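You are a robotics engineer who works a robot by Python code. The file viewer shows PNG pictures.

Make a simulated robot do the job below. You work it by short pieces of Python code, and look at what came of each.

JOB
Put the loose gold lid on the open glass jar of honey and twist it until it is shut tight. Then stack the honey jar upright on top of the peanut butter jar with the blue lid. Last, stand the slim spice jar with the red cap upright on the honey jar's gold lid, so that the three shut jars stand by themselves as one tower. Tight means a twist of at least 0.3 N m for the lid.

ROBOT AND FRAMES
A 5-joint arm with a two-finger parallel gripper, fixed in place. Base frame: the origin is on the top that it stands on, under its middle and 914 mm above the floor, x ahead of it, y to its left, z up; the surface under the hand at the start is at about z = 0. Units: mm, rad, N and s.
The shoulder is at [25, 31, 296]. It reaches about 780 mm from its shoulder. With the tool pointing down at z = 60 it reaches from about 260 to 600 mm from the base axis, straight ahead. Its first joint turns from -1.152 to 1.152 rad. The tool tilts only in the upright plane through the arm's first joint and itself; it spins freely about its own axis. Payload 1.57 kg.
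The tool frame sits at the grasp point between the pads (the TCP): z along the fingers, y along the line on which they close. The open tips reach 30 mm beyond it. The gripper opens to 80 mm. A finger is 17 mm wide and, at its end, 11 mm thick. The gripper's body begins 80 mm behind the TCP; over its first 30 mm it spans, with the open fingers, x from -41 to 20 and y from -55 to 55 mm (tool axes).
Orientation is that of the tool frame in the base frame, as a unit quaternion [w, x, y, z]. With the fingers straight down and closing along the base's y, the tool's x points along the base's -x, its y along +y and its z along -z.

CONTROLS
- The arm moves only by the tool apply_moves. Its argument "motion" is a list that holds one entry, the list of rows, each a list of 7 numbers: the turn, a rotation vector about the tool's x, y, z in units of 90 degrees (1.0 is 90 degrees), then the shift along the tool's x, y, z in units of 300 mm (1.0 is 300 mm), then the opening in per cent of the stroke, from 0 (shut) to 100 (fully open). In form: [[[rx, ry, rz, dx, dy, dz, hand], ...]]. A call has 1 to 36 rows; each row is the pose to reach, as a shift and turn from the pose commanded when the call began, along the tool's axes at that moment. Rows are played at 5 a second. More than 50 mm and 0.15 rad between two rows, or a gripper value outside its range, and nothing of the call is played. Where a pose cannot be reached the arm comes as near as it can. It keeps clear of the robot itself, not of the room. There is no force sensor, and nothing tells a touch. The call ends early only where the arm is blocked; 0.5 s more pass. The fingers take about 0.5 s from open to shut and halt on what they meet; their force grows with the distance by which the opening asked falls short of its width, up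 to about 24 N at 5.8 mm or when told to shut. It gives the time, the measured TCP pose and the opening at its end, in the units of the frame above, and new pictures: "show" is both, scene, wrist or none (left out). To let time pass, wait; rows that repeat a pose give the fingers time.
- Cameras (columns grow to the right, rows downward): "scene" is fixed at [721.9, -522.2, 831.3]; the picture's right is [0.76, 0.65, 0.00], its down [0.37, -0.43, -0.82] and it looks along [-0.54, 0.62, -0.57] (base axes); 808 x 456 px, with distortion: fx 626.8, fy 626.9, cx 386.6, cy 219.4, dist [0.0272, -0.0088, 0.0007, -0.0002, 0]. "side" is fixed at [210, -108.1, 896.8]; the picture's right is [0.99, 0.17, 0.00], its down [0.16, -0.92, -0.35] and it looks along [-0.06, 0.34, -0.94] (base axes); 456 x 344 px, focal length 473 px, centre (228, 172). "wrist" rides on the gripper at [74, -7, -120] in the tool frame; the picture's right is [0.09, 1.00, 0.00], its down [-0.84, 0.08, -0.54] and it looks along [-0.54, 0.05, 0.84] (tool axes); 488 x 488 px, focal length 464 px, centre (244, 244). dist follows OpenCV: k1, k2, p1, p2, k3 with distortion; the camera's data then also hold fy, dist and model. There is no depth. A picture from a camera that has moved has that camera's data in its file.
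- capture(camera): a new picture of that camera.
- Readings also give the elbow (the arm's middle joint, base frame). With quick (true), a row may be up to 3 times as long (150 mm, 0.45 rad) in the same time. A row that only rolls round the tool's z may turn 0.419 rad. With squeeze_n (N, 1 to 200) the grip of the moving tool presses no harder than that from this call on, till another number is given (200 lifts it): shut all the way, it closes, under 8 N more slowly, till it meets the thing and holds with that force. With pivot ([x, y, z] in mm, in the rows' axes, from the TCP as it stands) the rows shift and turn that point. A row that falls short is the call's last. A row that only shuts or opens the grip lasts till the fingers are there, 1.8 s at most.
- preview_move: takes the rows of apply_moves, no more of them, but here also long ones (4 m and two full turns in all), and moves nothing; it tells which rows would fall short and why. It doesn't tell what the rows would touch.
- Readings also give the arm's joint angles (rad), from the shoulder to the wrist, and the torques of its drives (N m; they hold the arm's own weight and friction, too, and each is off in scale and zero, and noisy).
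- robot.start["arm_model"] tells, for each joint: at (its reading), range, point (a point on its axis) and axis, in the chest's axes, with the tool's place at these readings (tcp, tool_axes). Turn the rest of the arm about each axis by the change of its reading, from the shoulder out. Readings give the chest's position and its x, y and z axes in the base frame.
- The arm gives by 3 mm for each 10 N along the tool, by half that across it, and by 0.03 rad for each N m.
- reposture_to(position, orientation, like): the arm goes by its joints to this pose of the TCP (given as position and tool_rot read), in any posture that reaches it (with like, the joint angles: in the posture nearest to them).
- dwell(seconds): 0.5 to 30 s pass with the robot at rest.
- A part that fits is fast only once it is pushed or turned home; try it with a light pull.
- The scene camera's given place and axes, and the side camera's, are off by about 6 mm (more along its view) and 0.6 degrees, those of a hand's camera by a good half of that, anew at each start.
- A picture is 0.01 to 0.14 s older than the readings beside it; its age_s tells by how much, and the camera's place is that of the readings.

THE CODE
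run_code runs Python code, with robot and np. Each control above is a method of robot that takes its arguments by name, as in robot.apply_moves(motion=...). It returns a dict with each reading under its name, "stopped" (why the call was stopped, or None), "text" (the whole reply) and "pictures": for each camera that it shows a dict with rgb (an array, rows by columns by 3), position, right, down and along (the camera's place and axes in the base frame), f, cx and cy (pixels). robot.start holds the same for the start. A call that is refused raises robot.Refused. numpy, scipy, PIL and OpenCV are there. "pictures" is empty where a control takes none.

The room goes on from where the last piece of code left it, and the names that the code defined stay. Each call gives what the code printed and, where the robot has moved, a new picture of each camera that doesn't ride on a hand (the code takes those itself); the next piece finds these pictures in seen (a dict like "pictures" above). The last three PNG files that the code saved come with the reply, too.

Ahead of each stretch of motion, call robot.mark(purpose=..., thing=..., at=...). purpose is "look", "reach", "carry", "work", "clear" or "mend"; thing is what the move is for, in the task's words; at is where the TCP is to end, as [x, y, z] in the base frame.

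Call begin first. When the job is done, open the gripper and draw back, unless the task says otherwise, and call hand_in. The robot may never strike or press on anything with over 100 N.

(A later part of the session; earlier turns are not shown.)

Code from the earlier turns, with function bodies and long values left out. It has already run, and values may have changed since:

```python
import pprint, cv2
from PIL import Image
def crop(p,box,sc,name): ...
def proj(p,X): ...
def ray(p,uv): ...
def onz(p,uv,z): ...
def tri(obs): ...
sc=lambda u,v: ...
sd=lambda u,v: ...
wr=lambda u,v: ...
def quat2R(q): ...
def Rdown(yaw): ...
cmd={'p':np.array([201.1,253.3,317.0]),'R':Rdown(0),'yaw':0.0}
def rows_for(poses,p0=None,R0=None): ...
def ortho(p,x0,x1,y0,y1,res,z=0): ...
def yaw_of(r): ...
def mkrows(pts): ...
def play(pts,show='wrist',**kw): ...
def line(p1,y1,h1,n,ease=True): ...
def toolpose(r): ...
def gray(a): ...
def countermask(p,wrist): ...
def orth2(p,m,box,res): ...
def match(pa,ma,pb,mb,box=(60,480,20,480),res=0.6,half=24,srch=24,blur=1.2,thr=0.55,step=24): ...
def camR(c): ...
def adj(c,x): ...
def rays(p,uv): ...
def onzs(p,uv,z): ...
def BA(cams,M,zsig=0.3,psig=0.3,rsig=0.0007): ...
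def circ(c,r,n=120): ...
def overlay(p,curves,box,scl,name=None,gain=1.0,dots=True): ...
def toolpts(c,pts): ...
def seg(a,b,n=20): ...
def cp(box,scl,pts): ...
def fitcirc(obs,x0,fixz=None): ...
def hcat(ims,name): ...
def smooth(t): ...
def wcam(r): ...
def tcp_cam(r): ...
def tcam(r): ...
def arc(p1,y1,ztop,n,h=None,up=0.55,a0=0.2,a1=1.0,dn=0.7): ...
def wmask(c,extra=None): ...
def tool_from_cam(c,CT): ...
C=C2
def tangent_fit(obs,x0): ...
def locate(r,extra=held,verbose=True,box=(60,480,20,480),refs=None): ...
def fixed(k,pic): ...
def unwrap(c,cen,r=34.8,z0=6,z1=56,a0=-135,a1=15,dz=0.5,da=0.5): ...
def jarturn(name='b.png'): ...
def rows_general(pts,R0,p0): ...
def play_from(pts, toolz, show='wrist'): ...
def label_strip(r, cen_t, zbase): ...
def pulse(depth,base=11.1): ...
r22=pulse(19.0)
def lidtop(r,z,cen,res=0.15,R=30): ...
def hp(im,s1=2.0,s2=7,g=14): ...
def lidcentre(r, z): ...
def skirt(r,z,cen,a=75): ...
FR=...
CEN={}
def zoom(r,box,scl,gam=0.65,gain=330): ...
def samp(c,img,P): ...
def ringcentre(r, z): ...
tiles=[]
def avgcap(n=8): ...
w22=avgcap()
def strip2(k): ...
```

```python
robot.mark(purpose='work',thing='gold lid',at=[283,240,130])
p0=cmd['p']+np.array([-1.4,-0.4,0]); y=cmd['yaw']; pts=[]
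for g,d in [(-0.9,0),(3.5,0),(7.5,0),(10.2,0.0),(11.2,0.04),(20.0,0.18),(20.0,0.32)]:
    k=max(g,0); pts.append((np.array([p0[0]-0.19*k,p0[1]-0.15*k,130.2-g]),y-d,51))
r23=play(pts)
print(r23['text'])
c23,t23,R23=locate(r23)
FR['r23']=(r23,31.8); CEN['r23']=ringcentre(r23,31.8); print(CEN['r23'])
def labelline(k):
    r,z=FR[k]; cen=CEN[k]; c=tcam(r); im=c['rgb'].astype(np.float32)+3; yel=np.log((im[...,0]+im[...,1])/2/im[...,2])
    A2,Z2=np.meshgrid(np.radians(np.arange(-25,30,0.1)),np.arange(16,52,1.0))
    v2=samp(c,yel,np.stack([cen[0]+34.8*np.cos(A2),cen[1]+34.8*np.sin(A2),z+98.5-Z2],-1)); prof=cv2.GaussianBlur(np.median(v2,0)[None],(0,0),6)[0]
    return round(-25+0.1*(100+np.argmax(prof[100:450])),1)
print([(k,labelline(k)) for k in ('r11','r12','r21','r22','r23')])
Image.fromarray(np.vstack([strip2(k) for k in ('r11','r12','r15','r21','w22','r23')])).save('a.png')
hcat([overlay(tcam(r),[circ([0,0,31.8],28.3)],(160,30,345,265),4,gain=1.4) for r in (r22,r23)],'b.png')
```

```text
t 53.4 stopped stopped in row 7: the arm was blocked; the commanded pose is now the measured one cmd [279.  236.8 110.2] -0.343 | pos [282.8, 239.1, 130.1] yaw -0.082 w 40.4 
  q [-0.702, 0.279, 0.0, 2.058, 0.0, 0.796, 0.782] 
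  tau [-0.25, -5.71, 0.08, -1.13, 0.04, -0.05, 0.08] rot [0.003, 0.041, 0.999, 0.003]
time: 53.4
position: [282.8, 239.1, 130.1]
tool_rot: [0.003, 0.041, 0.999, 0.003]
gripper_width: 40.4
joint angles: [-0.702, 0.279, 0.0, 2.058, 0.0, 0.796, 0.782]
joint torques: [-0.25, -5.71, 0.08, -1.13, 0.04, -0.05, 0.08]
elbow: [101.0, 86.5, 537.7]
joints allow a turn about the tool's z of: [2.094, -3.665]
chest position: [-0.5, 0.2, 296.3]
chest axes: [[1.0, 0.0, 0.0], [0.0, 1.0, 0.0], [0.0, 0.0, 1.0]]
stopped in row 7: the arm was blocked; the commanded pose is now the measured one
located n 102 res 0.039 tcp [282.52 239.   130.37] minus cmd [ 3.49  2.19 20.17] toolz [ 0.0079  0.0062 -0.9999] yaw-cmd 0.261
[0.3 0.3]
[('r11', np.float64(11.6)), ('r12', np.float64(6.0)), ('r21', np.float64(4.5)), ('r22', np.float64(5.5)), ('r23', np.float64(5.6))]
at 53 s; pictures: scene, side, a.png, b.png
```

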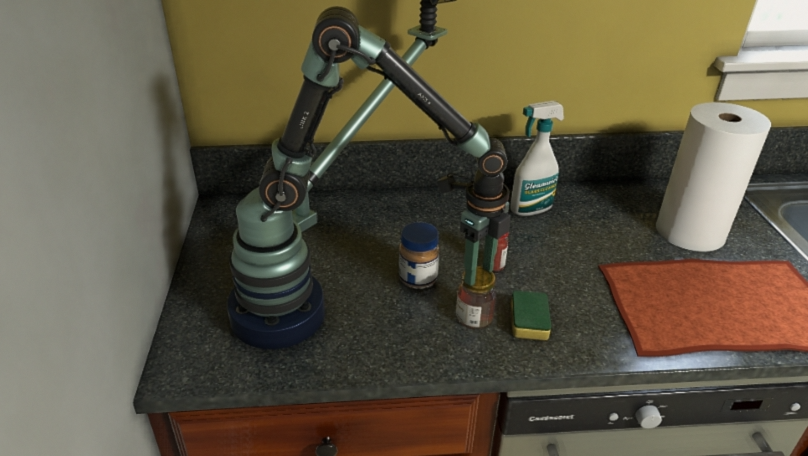

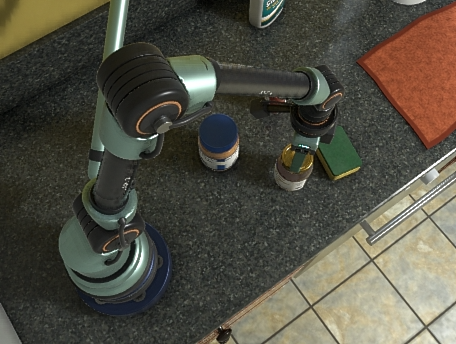

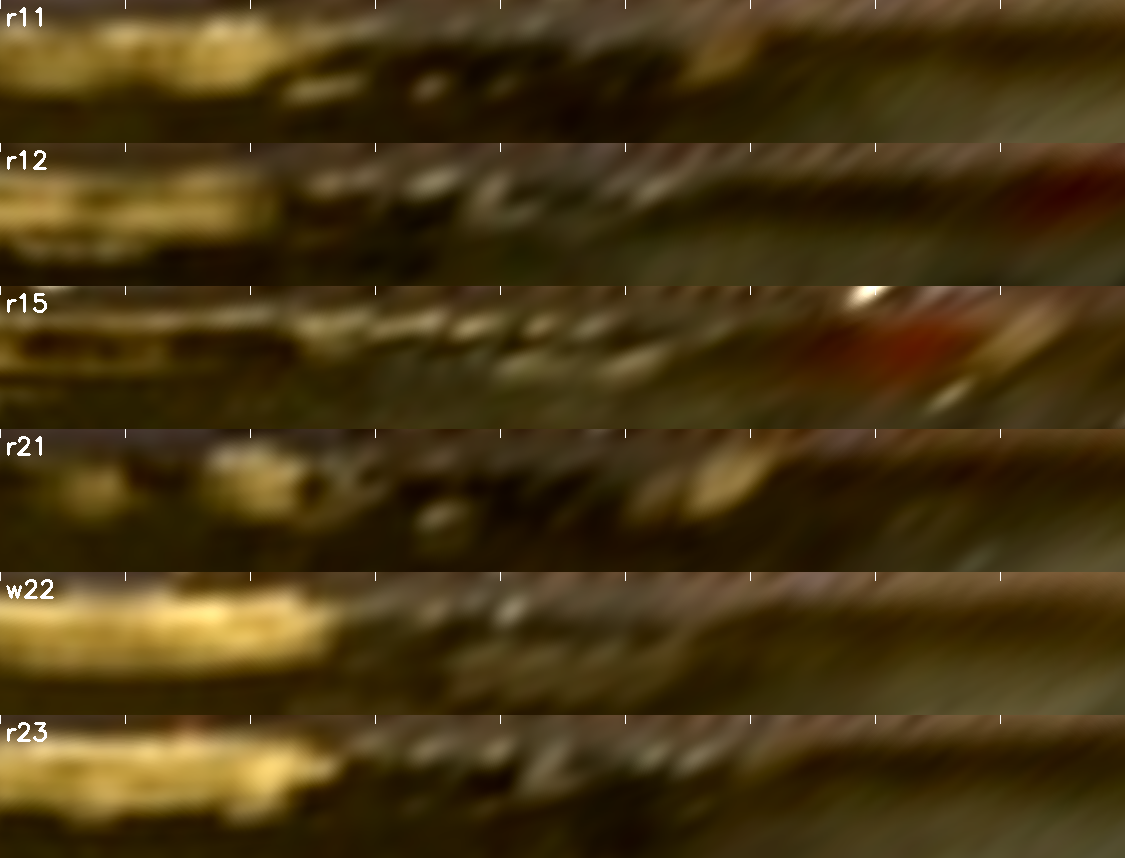

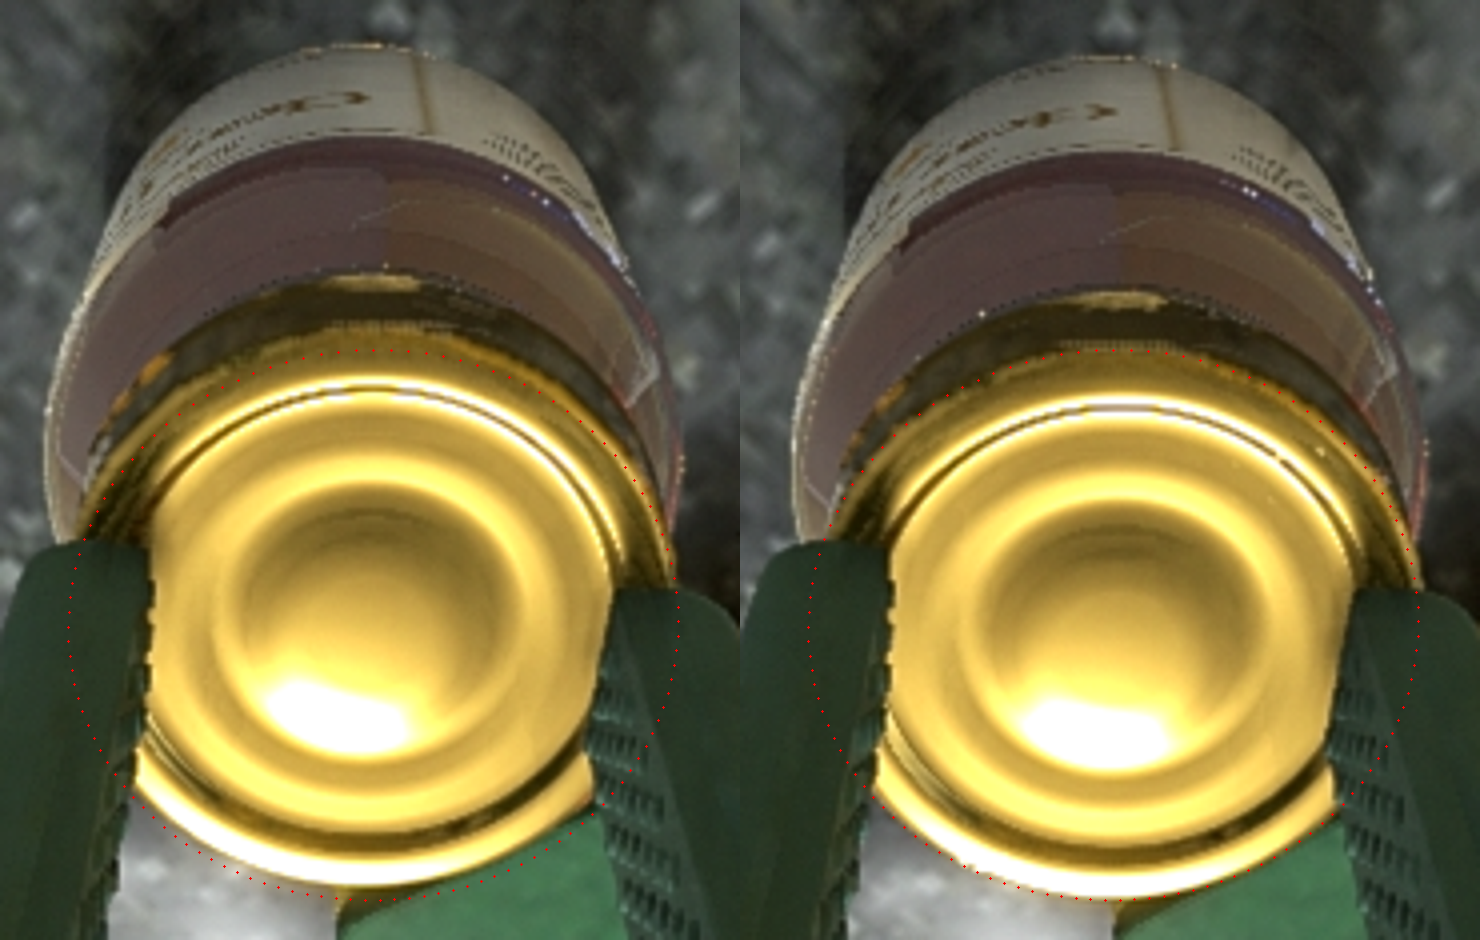

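```python
cmd['p']=t23.copy(); cmd['yaw']=float(np.arctan2(-R23[1,0],-R23[0,0])); print(cmd['p'],cmd['yaw'])
for nm,dz,dt,rr in [('r8',6.28,6.4,366),('r9',6.67,6.7,367),('r12',11.83,13.2,369),('r21',9.8,10.5,371),('r17',3.94,4.9,472),('r18',5.43,6.3,472),('r19',8.98,10.56,472)]:
    print(nm,rr,'mm per unit of force',round(dz/(dt/((rr-40)/1000)),3))
for rr in (240,245,250,255,260):
    az=0.68; P=[rr*np.cos(az),rr*np.sin(az)]
    print(rr,robot.preview_move(motion=[mkrows([(np.array([P[0],P[1],z]),yw,50) for z,yw in [(135,0.1),(116,0.1),(112,-0.5),(150,-0.5)]])])['text'][:300])
```

```text
[282.5203 238.9963 130.3697] -0.0820698578073261
r8 366 mm per unit of force 0.32
r9 367 mm per unit of force 0.326
r12 369 mm per unit of force 0.295
r21 371 mm per unit of force 0.309
r17 472 mm per unit of force 0.347
r18 472 mm per unit of force 0.372
r19 472 mm per unit of force 0.367
240 would fall short: row 1, 2, 3 (row 1: joint 3 at its end (1 is at the shoulder); short by 5.0 mm and 0.0 rad; another posture of the arm reaches the last pose)
245 would fall short: row 2, 3 (row 2: joint 3 at its end (1 is at the shoulder); short by 10.0 mm and 0.0 rad; another posture of the arm reaches the last pose)
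250 every row is in reach
255 every row is in reach
260 every row is in reach
at 53 s; pictures: scene, side
```

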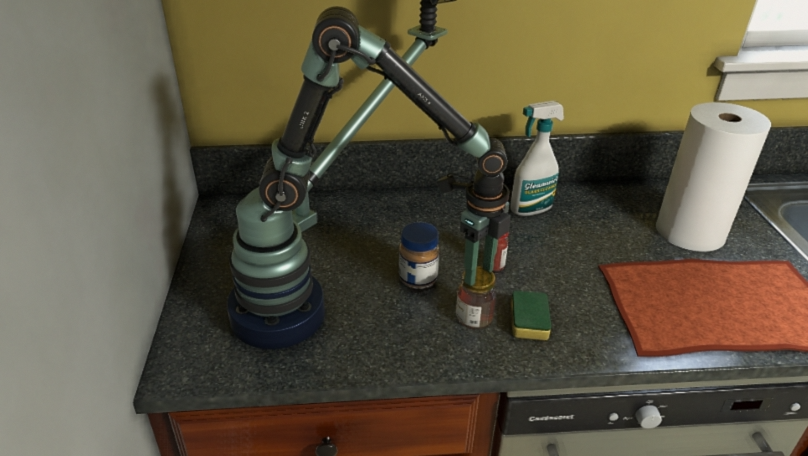

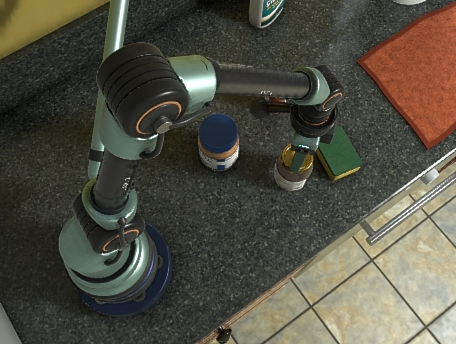

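```python
robot.mark(purpose='reach',thing='honey jar',at=[283,239,116])
y=cmd['yaw']; xy=[282.7,239.2]
pts=[(np.array([*xy,z]),y,h) for z,h in [(133.5,51),(135,70),(135,88),(134.5,88),(132,88),(126,88),(120,88),(117,88),(116.4,88)]]
r24=play_from(pts,[0.0085,0.0066,-1])
c24,t24,R24=locate(r24)
print(ringcentre(r24,17.8))
overlay(tcam(r24),[circ([0,0,18.0],28.3)],(100,20,420,320),3,'a.png',1.4)
```

```text
t 55.4 stopped None cmd [282.7 239.2 116.4] -0.082 | pos [283.1, 239.7, 114.4] yaw -0.08 w 70.6 
  q [-0.7, 0.323, 0.0, 2.058, 0.0, 0.759, 0.78] 
  tau [0.06, -6.49, -0.13, -1.85, 0.04, -0.01, 0.01] rot [0.0, 0.04, 0.999, 0.001]
located n 77 res 0.025 tcp [283.15 238.57 115.81] minus cmd [ 0.45 -0.63 -0.59] toolz [ 0.0027  0.0007 -1.    ] yaw-cmd 0.0003
[0.5 1.1]
at 55 s; pictures: scene, side, a.png
```

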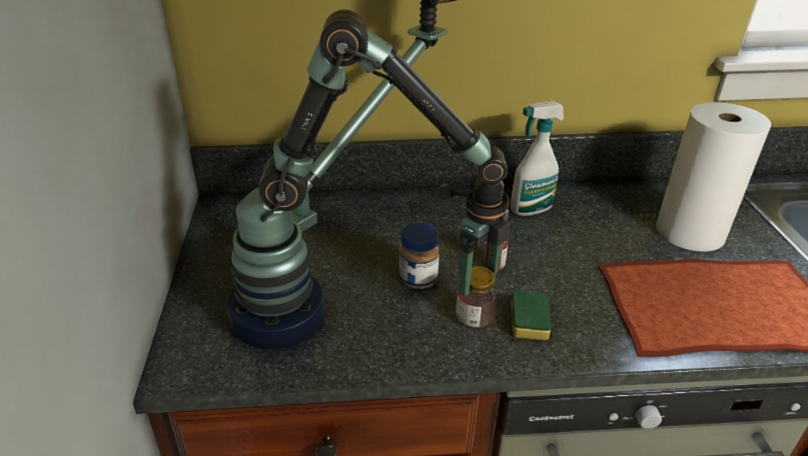

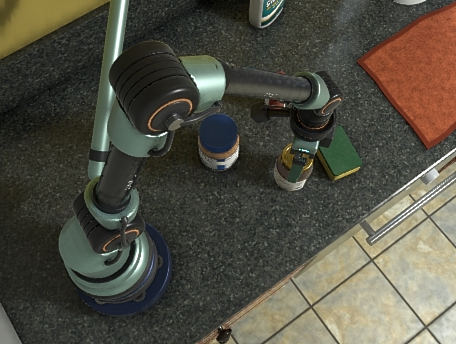

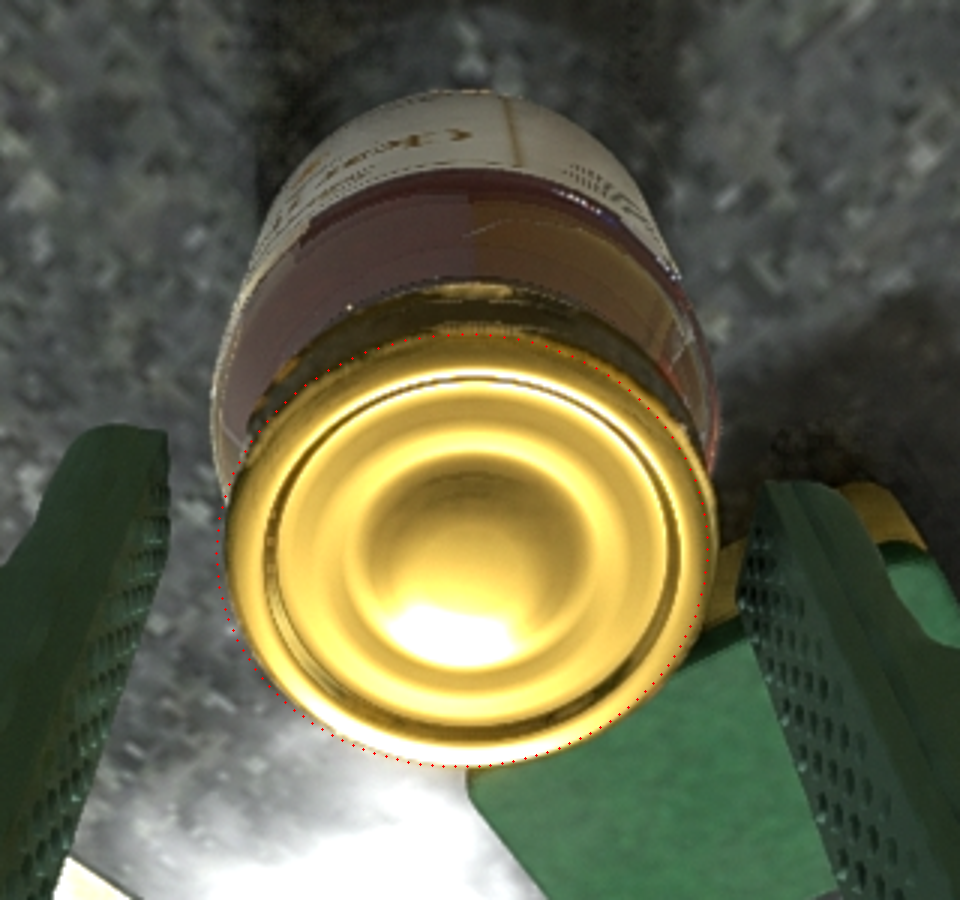

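```python
y=cmd['yaw']; p=cmd['p']+np.array([-0.2,1.1,0])
r25=play([(p,y,78),(p,y,0)],show='none')
robot.mark(purpose='mend',thing='honey jar',at=[204,158,116])
pts=arc([203.6,158.8,116.3],y+0.25,131,12,up=0.35,a0=0.1,a1=0.85,dn=0.6)
print(robot.preview_move(motion=[mkrows(pts)])['text'])
r26=play(pts)
c26,t26,R26=locate(r26,box=(40,400,0,400))
print(ringcentre(r26,17.3))
overlay(tcam(r26),[circ([0,0,17.5],28.3)],(100,20,420,320),3,'a.png',1.4)
```

```text
t 56.5 stopped None cmd [282.5 240.3 116.4] -0.082 | pos [282.5, 240.2, 113.7] yaw -0.08 w 58.5 
  q [-0.705, 0.325, 0.0, 2.056, 0.0, 0.757, 0.785] 
  tau [0.05, -7.06, 0.08, -1.95, 0.05, 0.02, 0.06] rot [0.001, 0.04, 0.999, 0.002]
every row is in reach
t 59.4 stopped None cmd [203.6 158.8 116.3] 0.168 | pos [204.5, 158.4, 115.5] yaw 0.168 w 58.5 
  q [-0.661, -0.037, 0.0, 2.519, 0.0, 0.656, 0.494] 
  tau [-0.17, -4.12, -0.05, -2.42, 0.04, -0.05, 0.05] rot [0.001, -0.084, 0.996, 0.001]
located n 87 res 0.031 tcp [205.01 159.3  115.9 ] minus cmd [ 1.41  0.5  -0.4 ] toolz [ 0.0033  0.0028 -1.    ] yaw-cmd -0.001
[-0.1  0.1]
at 59 s; pictures: scene, side, a.png
```

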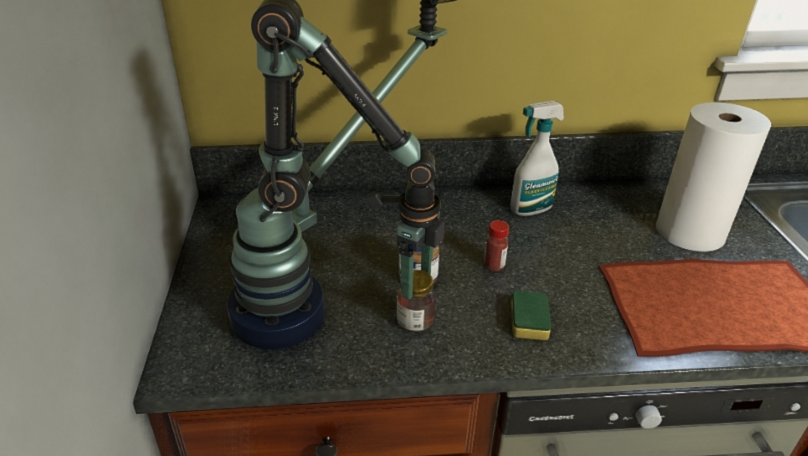

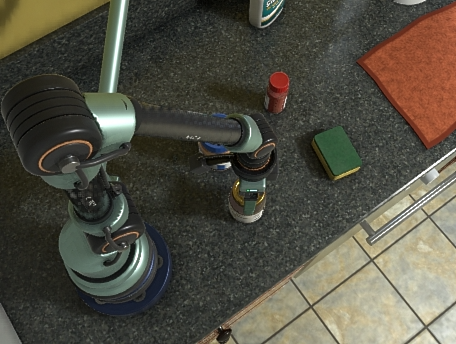

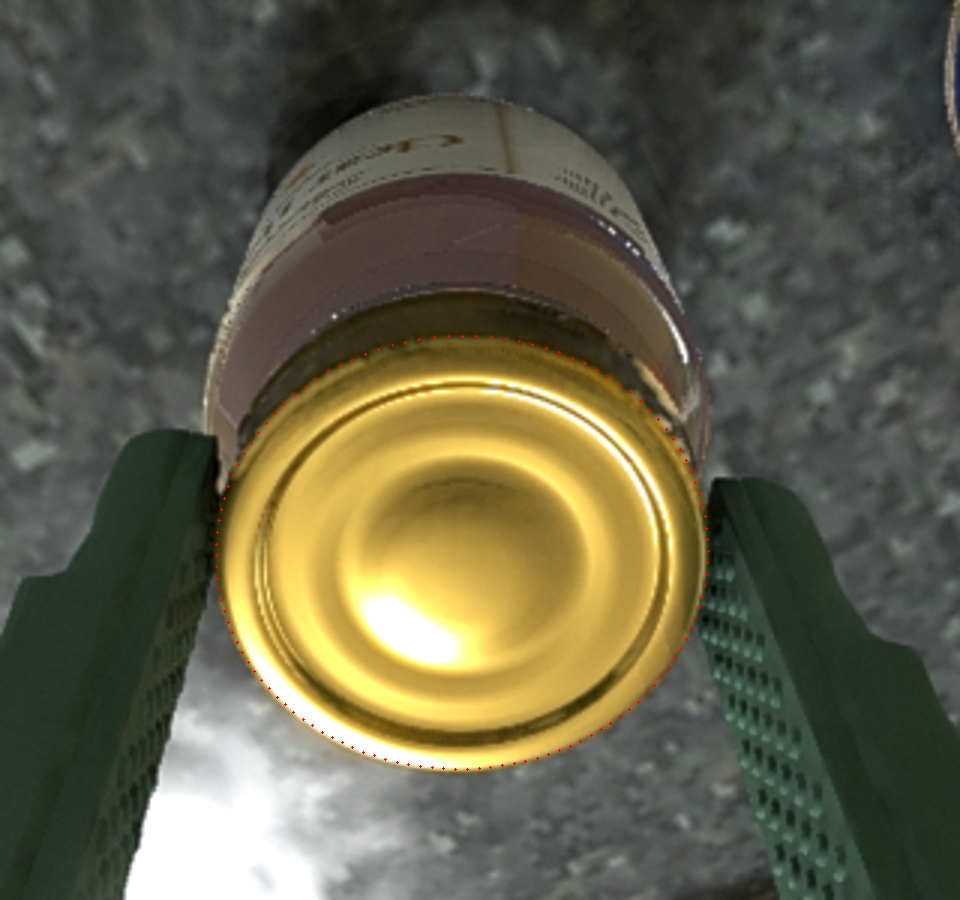

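```python
robot.mark(purpose='work',thing='gold lid',at=[205,159,130])
y=cmd['yaw']; xy=[204.0,159.2]
pts=[(cmd['p'].copy(),y,86)]
for z,h,d in [(122,86,0),(130,86,0),(135,86,0),(136.5,86,0),(136.5,72,0),(136.5,56,0),(136,51,0),(134.5,51,0),(132,51,0),(129.5,51,0),(126.5,51,0),(123.5,51,0),(121,51,0),(119,51,0),(118,51,0.02),(117.7,51,0.08),(117.7,51,0.15),(117.7,51,0.22),(117.7,51,0.27),(117.7,51,0.30)]:
    f=np.clip((130.7-z)/13,0,1); pts.append((np.array([xy[0]-1.2*f,xy[1]-0.9*f,z]),y-d,h))
r27=play(pts)
c27,t27,R27=locate(r27,box=(40,400,0,400))
FR['r27']=(r27,31.5); CEN['r27']=ringcentre(r27,31.5); FR['r26']=(r26,17.3); CEN['r26']=ringcentre(r26,17.3); print(CEN['r27'])
print([(k,labelline(k)) for k in ('r23','r26','r27')])
if not r27['stopped']:
    r=robot.dwell(seconds=0.5); print(r['joint angles'],r['joint torques'])
    w27=robot.capture(camera='wrist'); locate(w27,box=(40,400,0,400))
Image.fromarray(np.vstack([strip2(k) for k in ('r11','w22','r23','r26','r27')])).save('a.png')
```

```text
t 64.6 stopped None cmd [202.8 158.3 117.7] -0.132 | pos [206.8, 161.8, 129.9] yaw -0.114 w 40.7 
  q [-0.663, -0.082, 0.0, 2.499, 0.0, 0.719, 0.777] 
  tau [0.38, 6.0, -0.02, 3.69, 0.02, -0.25, 0.35] rot [0.003, 0.057, 0.998, 0.002]
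located n 83 res 0.031 tcp [207.2  161.52 130.03] minus cmd [ 4.4   3.22 12.33] toolz [ 0.0059  0.0037 -0.9999] yaw-cmd 0.0181
[ 0.3 -0.4]
[('r23', np.float64(5.6)), ('r26', np.float64(5.7)), ('r27', np.float64(5.1))]
[-0.661, -0.084, 0.0, 2.499, 0.0, 0.717, 0.782] [0.57, 6.4, -0.09, 4.0, 0.03, 0.09, 0.3]
located n 81 res 0.038 tcp [207.18 161.54 130.  ] minus cmd [ 4.38  3.24 12.3 ] toolz [ 0.0066  0.0034 -0.9999] yaw-cmd 0.0107
at 65 s; pictures: scene, side, a.png
```

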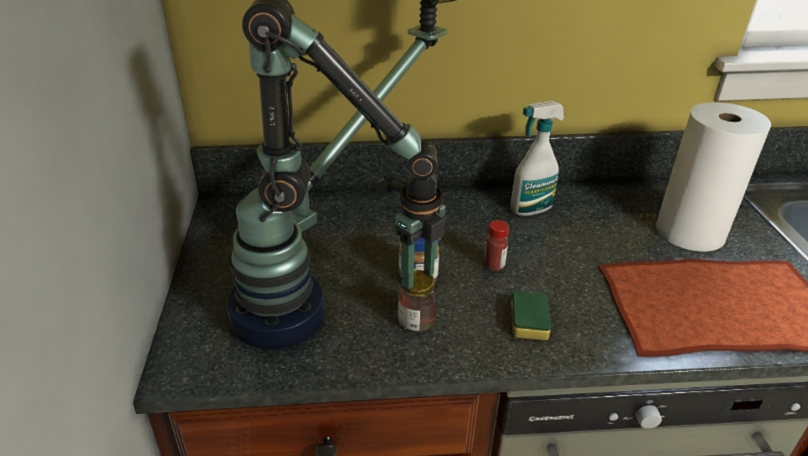

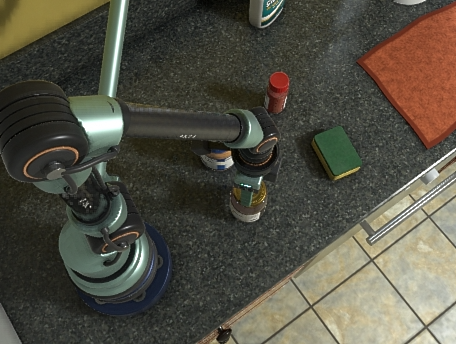

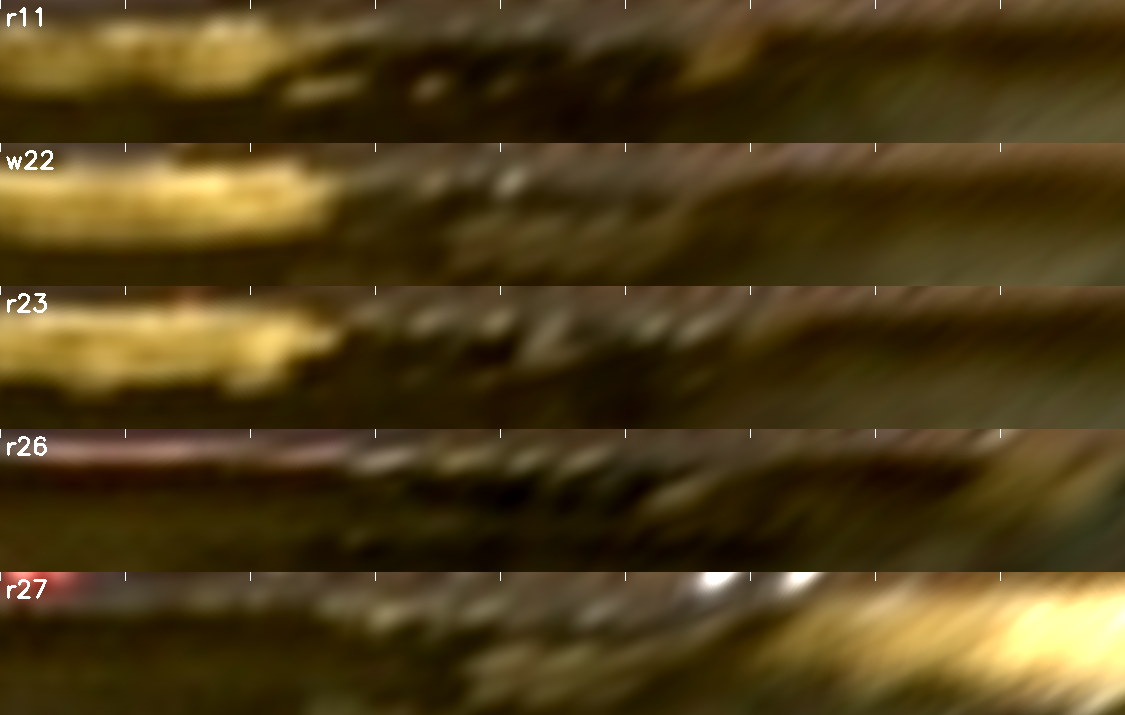

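```python
p0=cmd['p'].copy(); y=cmd['yaw']; pts=[]
for g,d in [(13.0,0.05),(19.0,0.195),(4.0,0.26)]:
    k=g-13.0; pts.append((np.array([p0[0]-0.25*k,p0[1]-0.2*k,130.7-g]),y-d,51))
r28=play(pts)
c28,t28,R28=locate(r28,box=(40,400,0,400))
FR['r28']=(r28,31.8); CEN['r28']=ringcentre(r28,31.8); print(CEN['r28'])
print([(k,labelline(k)) for k in ('r26','r27','r28')])
Image.fromarray(np.vstack([strip2(k) for k in ('r12','r23','r26','r27','r28')])).save('a.png')
hcat([overlay(tcam(r),[circ([0,0,31.8],28.3)],(160,30,345,265),4,gain=1.4) for r in (r27,r28)],'b.png')
```

```text
t 66.0 stopped stopped in row 3: the arm was blocked; the commanded pose is now the measured one cmd [205.  160.1 126.7] -0.392 | pos [207.8, 161.1, 129.7] yaw -0.21 w 40.6 
  q [-0.66, -0.082, 0.0, 2.496, 0.0, 0.723, 0.871] 
  tau [-0.07, -2.87, -0.07, -1.28, 0.05, 0.03, 0.08] rot [0.002, 0.105, 0.994, 0.001]
located n 86 res 0.03 tcp [207.64 161.18 130.37] minus cmd [2.59 1.08 3.67] toolz [ 0.0058  0.0026 -0.9999] yaw-cmd 0.1797
[ 0.5 -0.7]
[('r26', np.float64(5.7)), ('r27', np.float64(5.1)), ('r28', np.float64(5.2))]
at 66 s; pictures: scene, side, a.png, b.png
```

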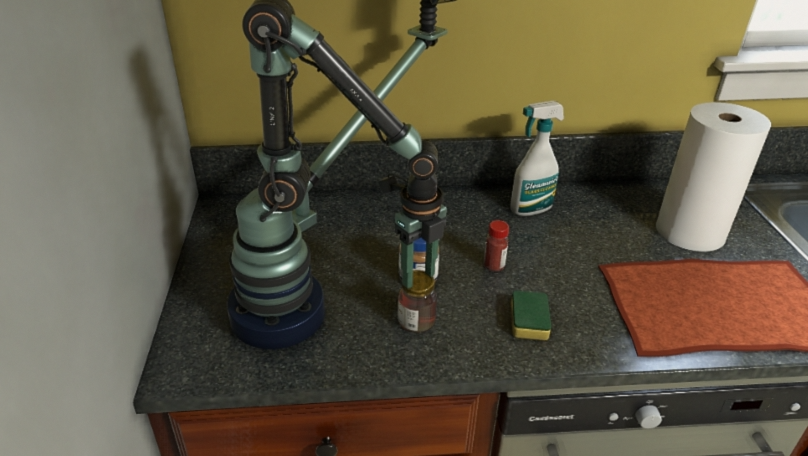

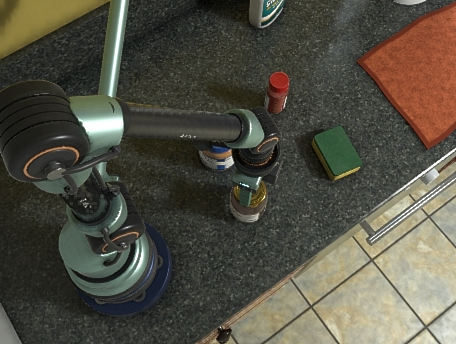

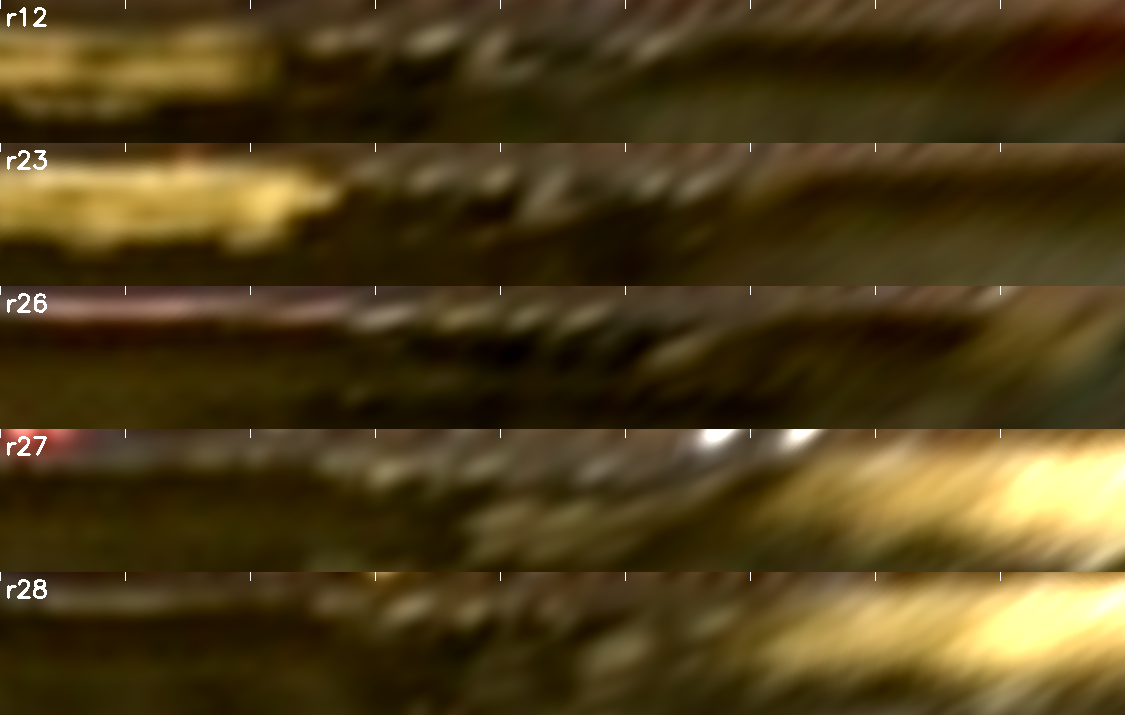

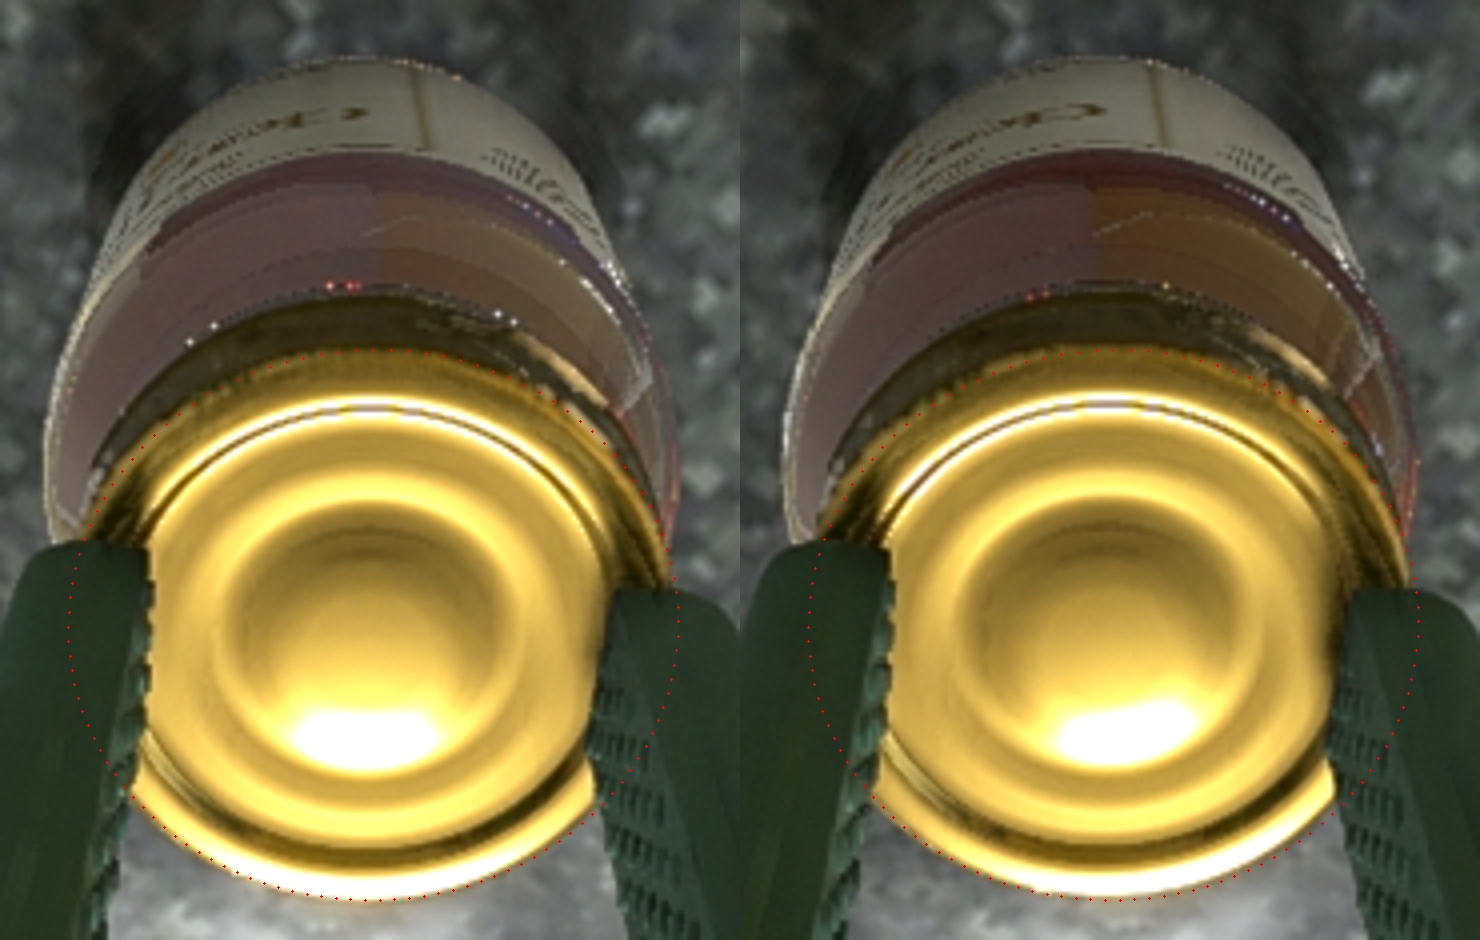

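```python
cmd['p']=t28.copy(); cmd['yaw']=float(np.arctan2(-R28[1,0],-R28[0,0]))
robot.mark(purpose='reach',thing='honey jar',at=[207,161,116])
y=cmd['yaw']; xy=[207.0,160.7]
pts=[(np.array([*xy,z]),y,h) for z,h in [(133.5,51),(135,70),(135,88),(134.5,88),(132,88),(126,88),(120,88),(117,88),(116.2,88)]]
r29=play_from(pts,[0.0062,0.0045,-1])
c29,t29,R29=locate(r29,box=(40,400,0,400)); print(ringcentre(r29,17.5))
pb=fitcirc([(C['w1'],wr(np.array([676,684,712,752,903,893,865,830]),np.array([462,497,530,546,440,400,374,360])).T),
            (C['w0'],wr(np.array([450,490,540,590,628]),np.array([3,38,52,37,3])).T),
            (C['D'],sd(np.array([96,192,290,192]),np.array([355,268,355,441])).T)],[133,258,111,34])
rc=fitcirc([(C['w1'],wr(np.array([426,471,517,471]),np.array([722,755,722,691])).T),(C['w0'],wr(np.array([808,857,907,857]),np.array([262,305,252,210])).T),
            (C['S'],sc(np.array([656,714,773,714]),np.array([157,120,157,195])).T)],[227,390,101,18])
cur=[circ(pb[:3],pb[3]),circ([*pb[:2],0],35),circ(rc[:3],rc[3]),circ([*rc[:2],0],20),circ([*rc[:2],rc[2]-18],rc[3])]
hcat([overlay(C['w1'],cur,(300,105,460,280),5,gain=1.4),overlay(C['w1'],cur,(200,255,275,385),6,gain=1.4)],'a.png')
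hcat([overlay(C['S'],cur,(390,212,520,298),7,gain=1.4),overlay(C['w0'],cur,(362,60,462,160),5,gain=1.4)],'b.png')
```

```text
t 68.0 stopped None cmd [207.  160.7 116.2] -0.212 | pos [206.6, 159.2, 113.7] yaw -0.212 w 70.5 
  q [-0.66, -0.023, 0.0, 2.506, 0.0, 0.658, 0.873] 
  tau [-0.13, -3.72, -0.05, -1.74, 0.06, 0.02, 0.03] rot [0.0, 0.106, 0.994, 0.0]
located n 62 res 0.03 tcp [206.77 160.71 114.99] minus cmd [-0.23  0.01 -1.21] toolz [-0.0006 -0.0032 -1.    ] yaw-cmd -0.0013
[-1.1  0.5]
[132.63 258.87 113.52  34.59] rms 0.59
[228.06 391.13 102.09  18.98] rms 1.18
at 68 s; pictures: scene, side, a.png, b.png
```

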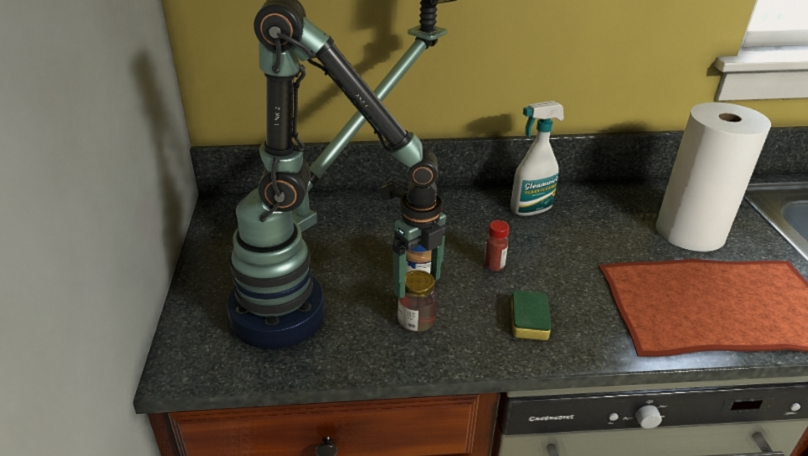

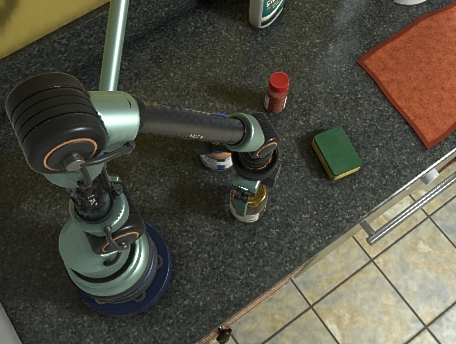

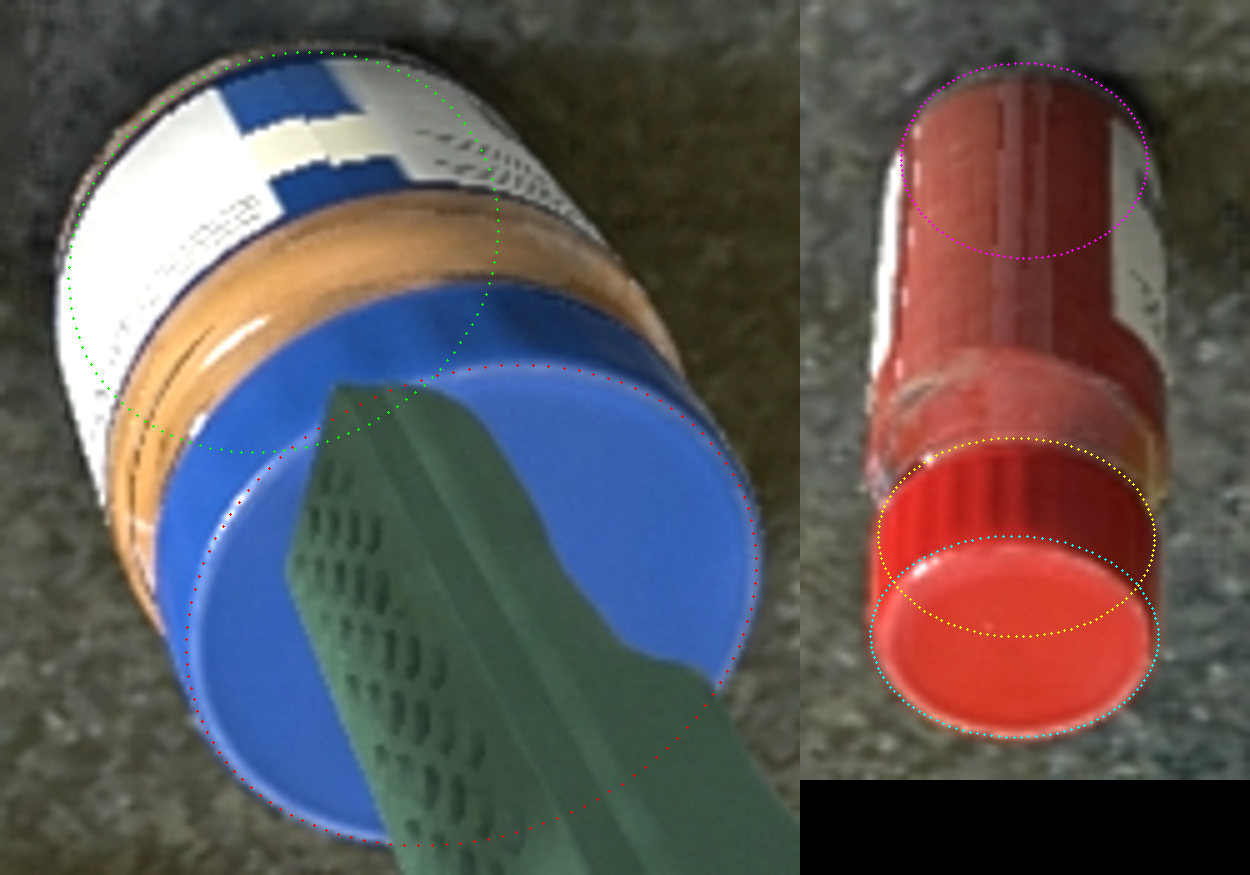

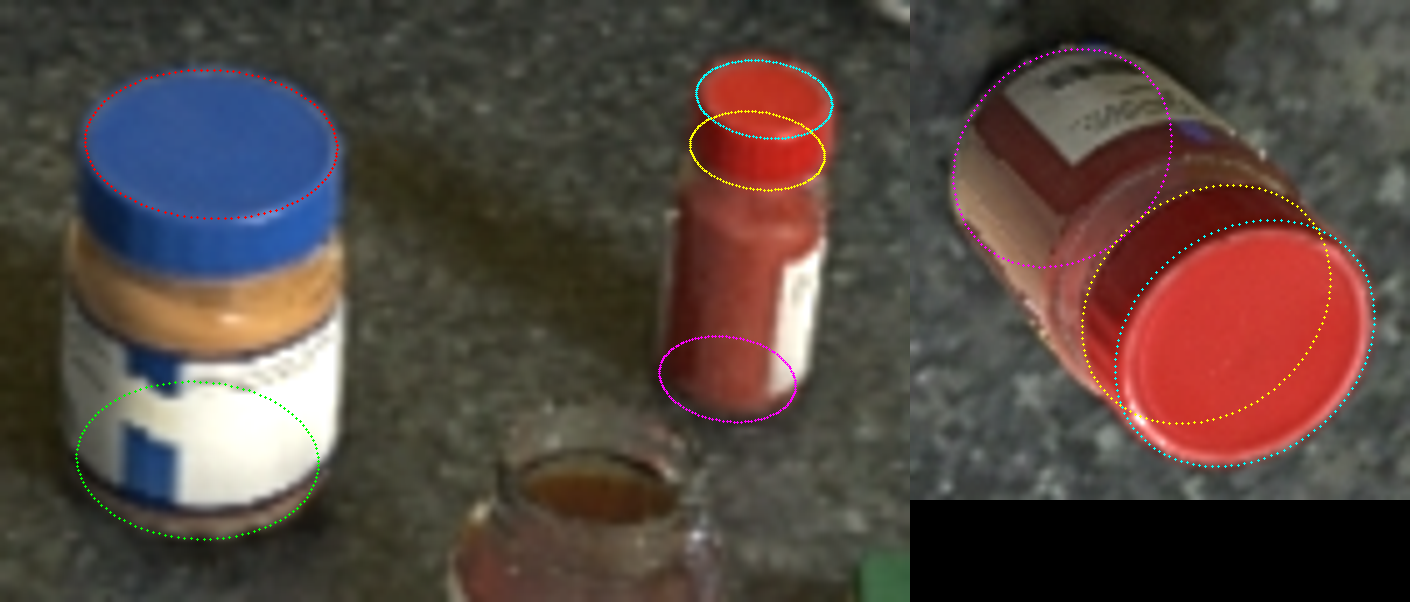

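```python
y=cmd['yaw']; p=cmd['p']+np.array([0.7,0.4,0.8])
r30=play([(p,y,78),(p,y,0)],show='none')
robot.mark(purpose='carry',thing='honey jar',at=[133,259,230])
p0=cmd['p'].copy(); y0=cmd['yaw']; p1=np.array([132.8,258.9,239.5]); y1=0.7
n=17; pts=[]
for i in range(1,n+1):
    t=i/n; z=p0[2]+(254-p0[2])*smooth(t/0.56)+(p1[2]-254)*smooth((t-0.72)/0.28)
    a=smooth((t-0.33)/0.57); b=smooth((t-0.1)/0.8)
    pts.append((np.array([*(p0[:2]+(p1[:2]-p0[:2])*a),z]),y0+(y1-y0)*b,0))
for p,yw,h in pts: print(np.round(p,1),round(yw,2),'base',round(p[2]-117.5,1),'gap',round(np.hypot(*(p[:2]-pb[:2]))-73,1))
pv=robot.preview_move(motion=[mkrows(pts)])['text']; print(pv)
if pv.startswith('every'):
    r31=play(pts)
    c31,t31,R31=locate(r31,box=(20,400,60,480))
    print(ringcentre(r31,17.5))
    base=t31+R31@np.array([0,0,116.0])
    overlay(c31,[circ(pb[:3],35),circ([*pb[:2],pb[2]-20],35.3),circ(base,33),circ([*pb[:2],0],36)],(100,0,420,320),3,'a.png',1.4); print(base)
    crop(robot.capture(camera='scene')['pictures']['scene'],(370,150,470,300),6,'b.png')
```

```text
t 69.6 stopped None cmd [207.7 161.1 117. ] -0.212 | pos [207.1, 159.6, 114.1] yaw -0.212 w 58.5 
  q [-0.661, -0.019, 0.0, 2.501, 0.0, 0.665, 0.873] 
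  tau [0.05, -5.67, -0.11, -2.81, 0.04, 0.11, 0.03] rot [-0.001, 0.106, 0.994, -0.001]
[207.7 161.1 121.2] -0.21 base 3.7 gap 50.3
[207.7 161.1 132.6] -0.21 base 15.1 gap 50.3
[207.7 161.1 149.2] -0.19 base 31.7 gap 50.3
[207.7 161.1 169.2] -0.14 base 51.7 gap 50.3
[207.7 161.1 190.7] -0.08 base 73.2 gap 50.3
[207.3 161.6 211.7] 0.0 base 94.2 gap 49.7
[203.5 166.6 230.3] 0.1 base 112.8 gap 43.4
[196.3 176.  244.6] 0.19 base 127.1 gap 31.5
[186.6 188.6 252.8] 0.29 base 135.3 gap 15.6
[175.5 203.1 254. ] 0.39 base 136.5 gap -2.7
[164.  218.2 254. ] 0.48 base 136.5 gap -21.7
[152.9 232.6 254. ] 0.56 base 136.5 gap -39.8
[143.5 245.  253. ] 0.63 base 135.5 gap -55.4
[136.5 254.1 249.5] 0.68 base 132.0 gap -66.9
[133.  258.6 245. ] 0.7 base 127.5 gap -72.5
[132.8 258.9 241.2] 0.7 base 123.7 gap -72.8
[132.8 258.9 239.5] 0.7 base 122.0 gap -72.8
every row is in reach
t 73.8 stopped None cmd [132.8 258.9 239.5] 0.7 | pos [131.5, 259.1, 238.8] yaw 0.696 w 58.5 
  q [-1.1, -0.232, 0.0, 2.211, 0.0, 1.164, 0.401] 
  tau [-0.14, -4.89, -0.09, -3.64, 0.04, -0.01, 0.05] rot [-0.001, -0.341, 0.94, -0.001]
located n 238 res 0.04 tcp [132.21 258.4  239.22] minus cmd [-0.59 -0.5  -0.28] toolz [-0.0004 -0.0012 -0.9999] yaw-cmd -0.0041
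[1.2 0. ]
[132.161  258.2547 123.2331]
at 74 s; pictures: scene, side, a.png, b.png
```

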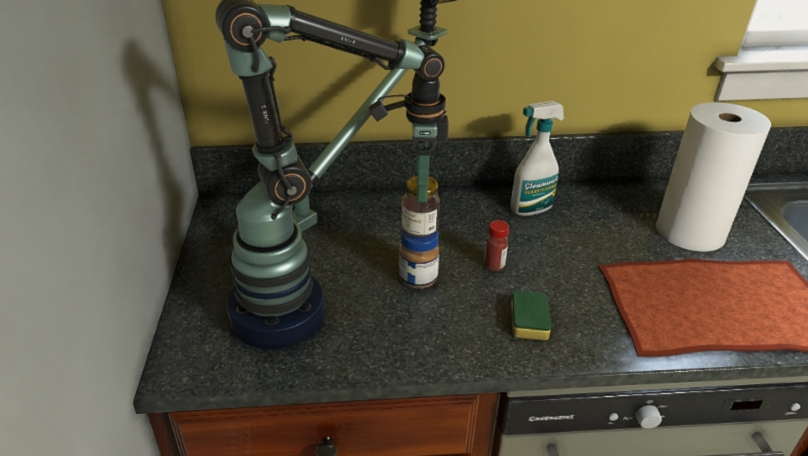

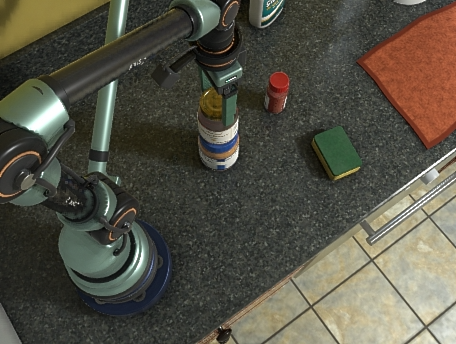

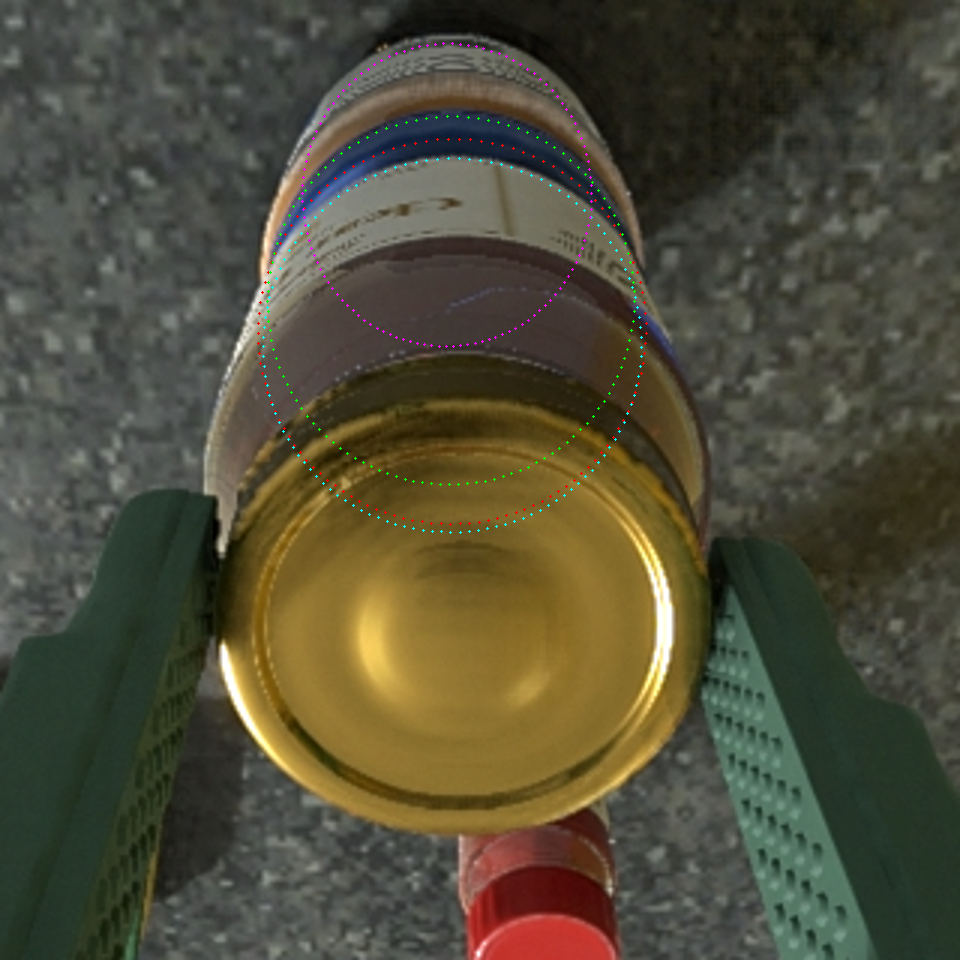

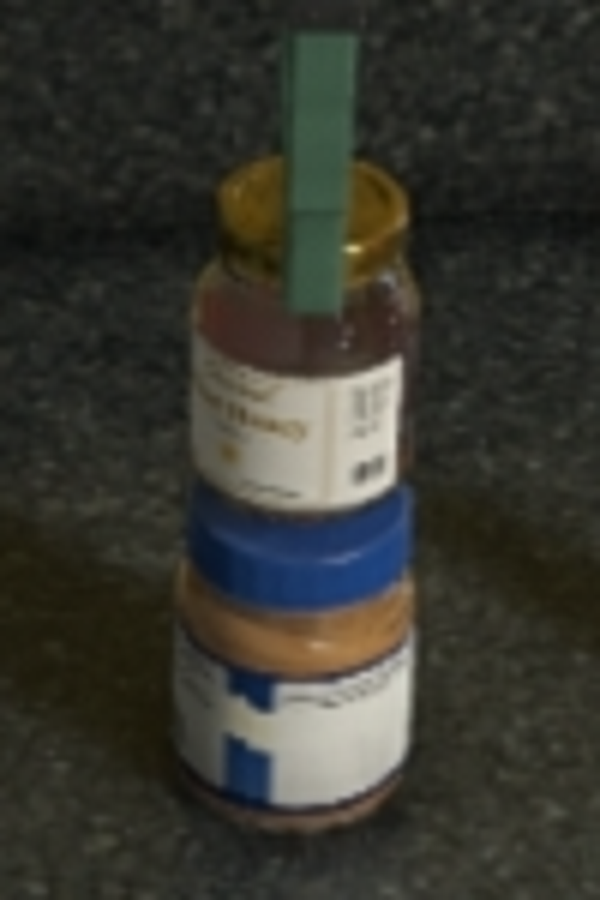

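```python
xy=[133.2,259.4]; y=cmd['yaw']
r32=play([(np.array([*xy,z]),y,0) for z in (236.5,233.5,231,229.4,228.5)])
c32,t32,R32=locate(r32,box=(20,400,60,480))
```

```text
t 75.1 stopped None cmd [133.2 259.4 228.5] 0.7 | pos [131.8, 256.9, 227.3] yaw 0.696 w 58.5 
  q [-1.096, -0.216, 0.0, 2.238, 0.0, 1.122, 0.4] 
  tau [-0.76, -4.19, 0.08, -3.46, 0.07, 0.02, 0.07] rot [-0.001, -0.341, 0.94, -0.001]
located n 242 res 0.033 tcp [132.73 257.97 227.88] minus cmd [-0.47 -1.43 -0.62] toolz [-0.     -0.0008 -0.9999] yaw-cmd -0.0041
at 75 s; pictures: scene, side
```

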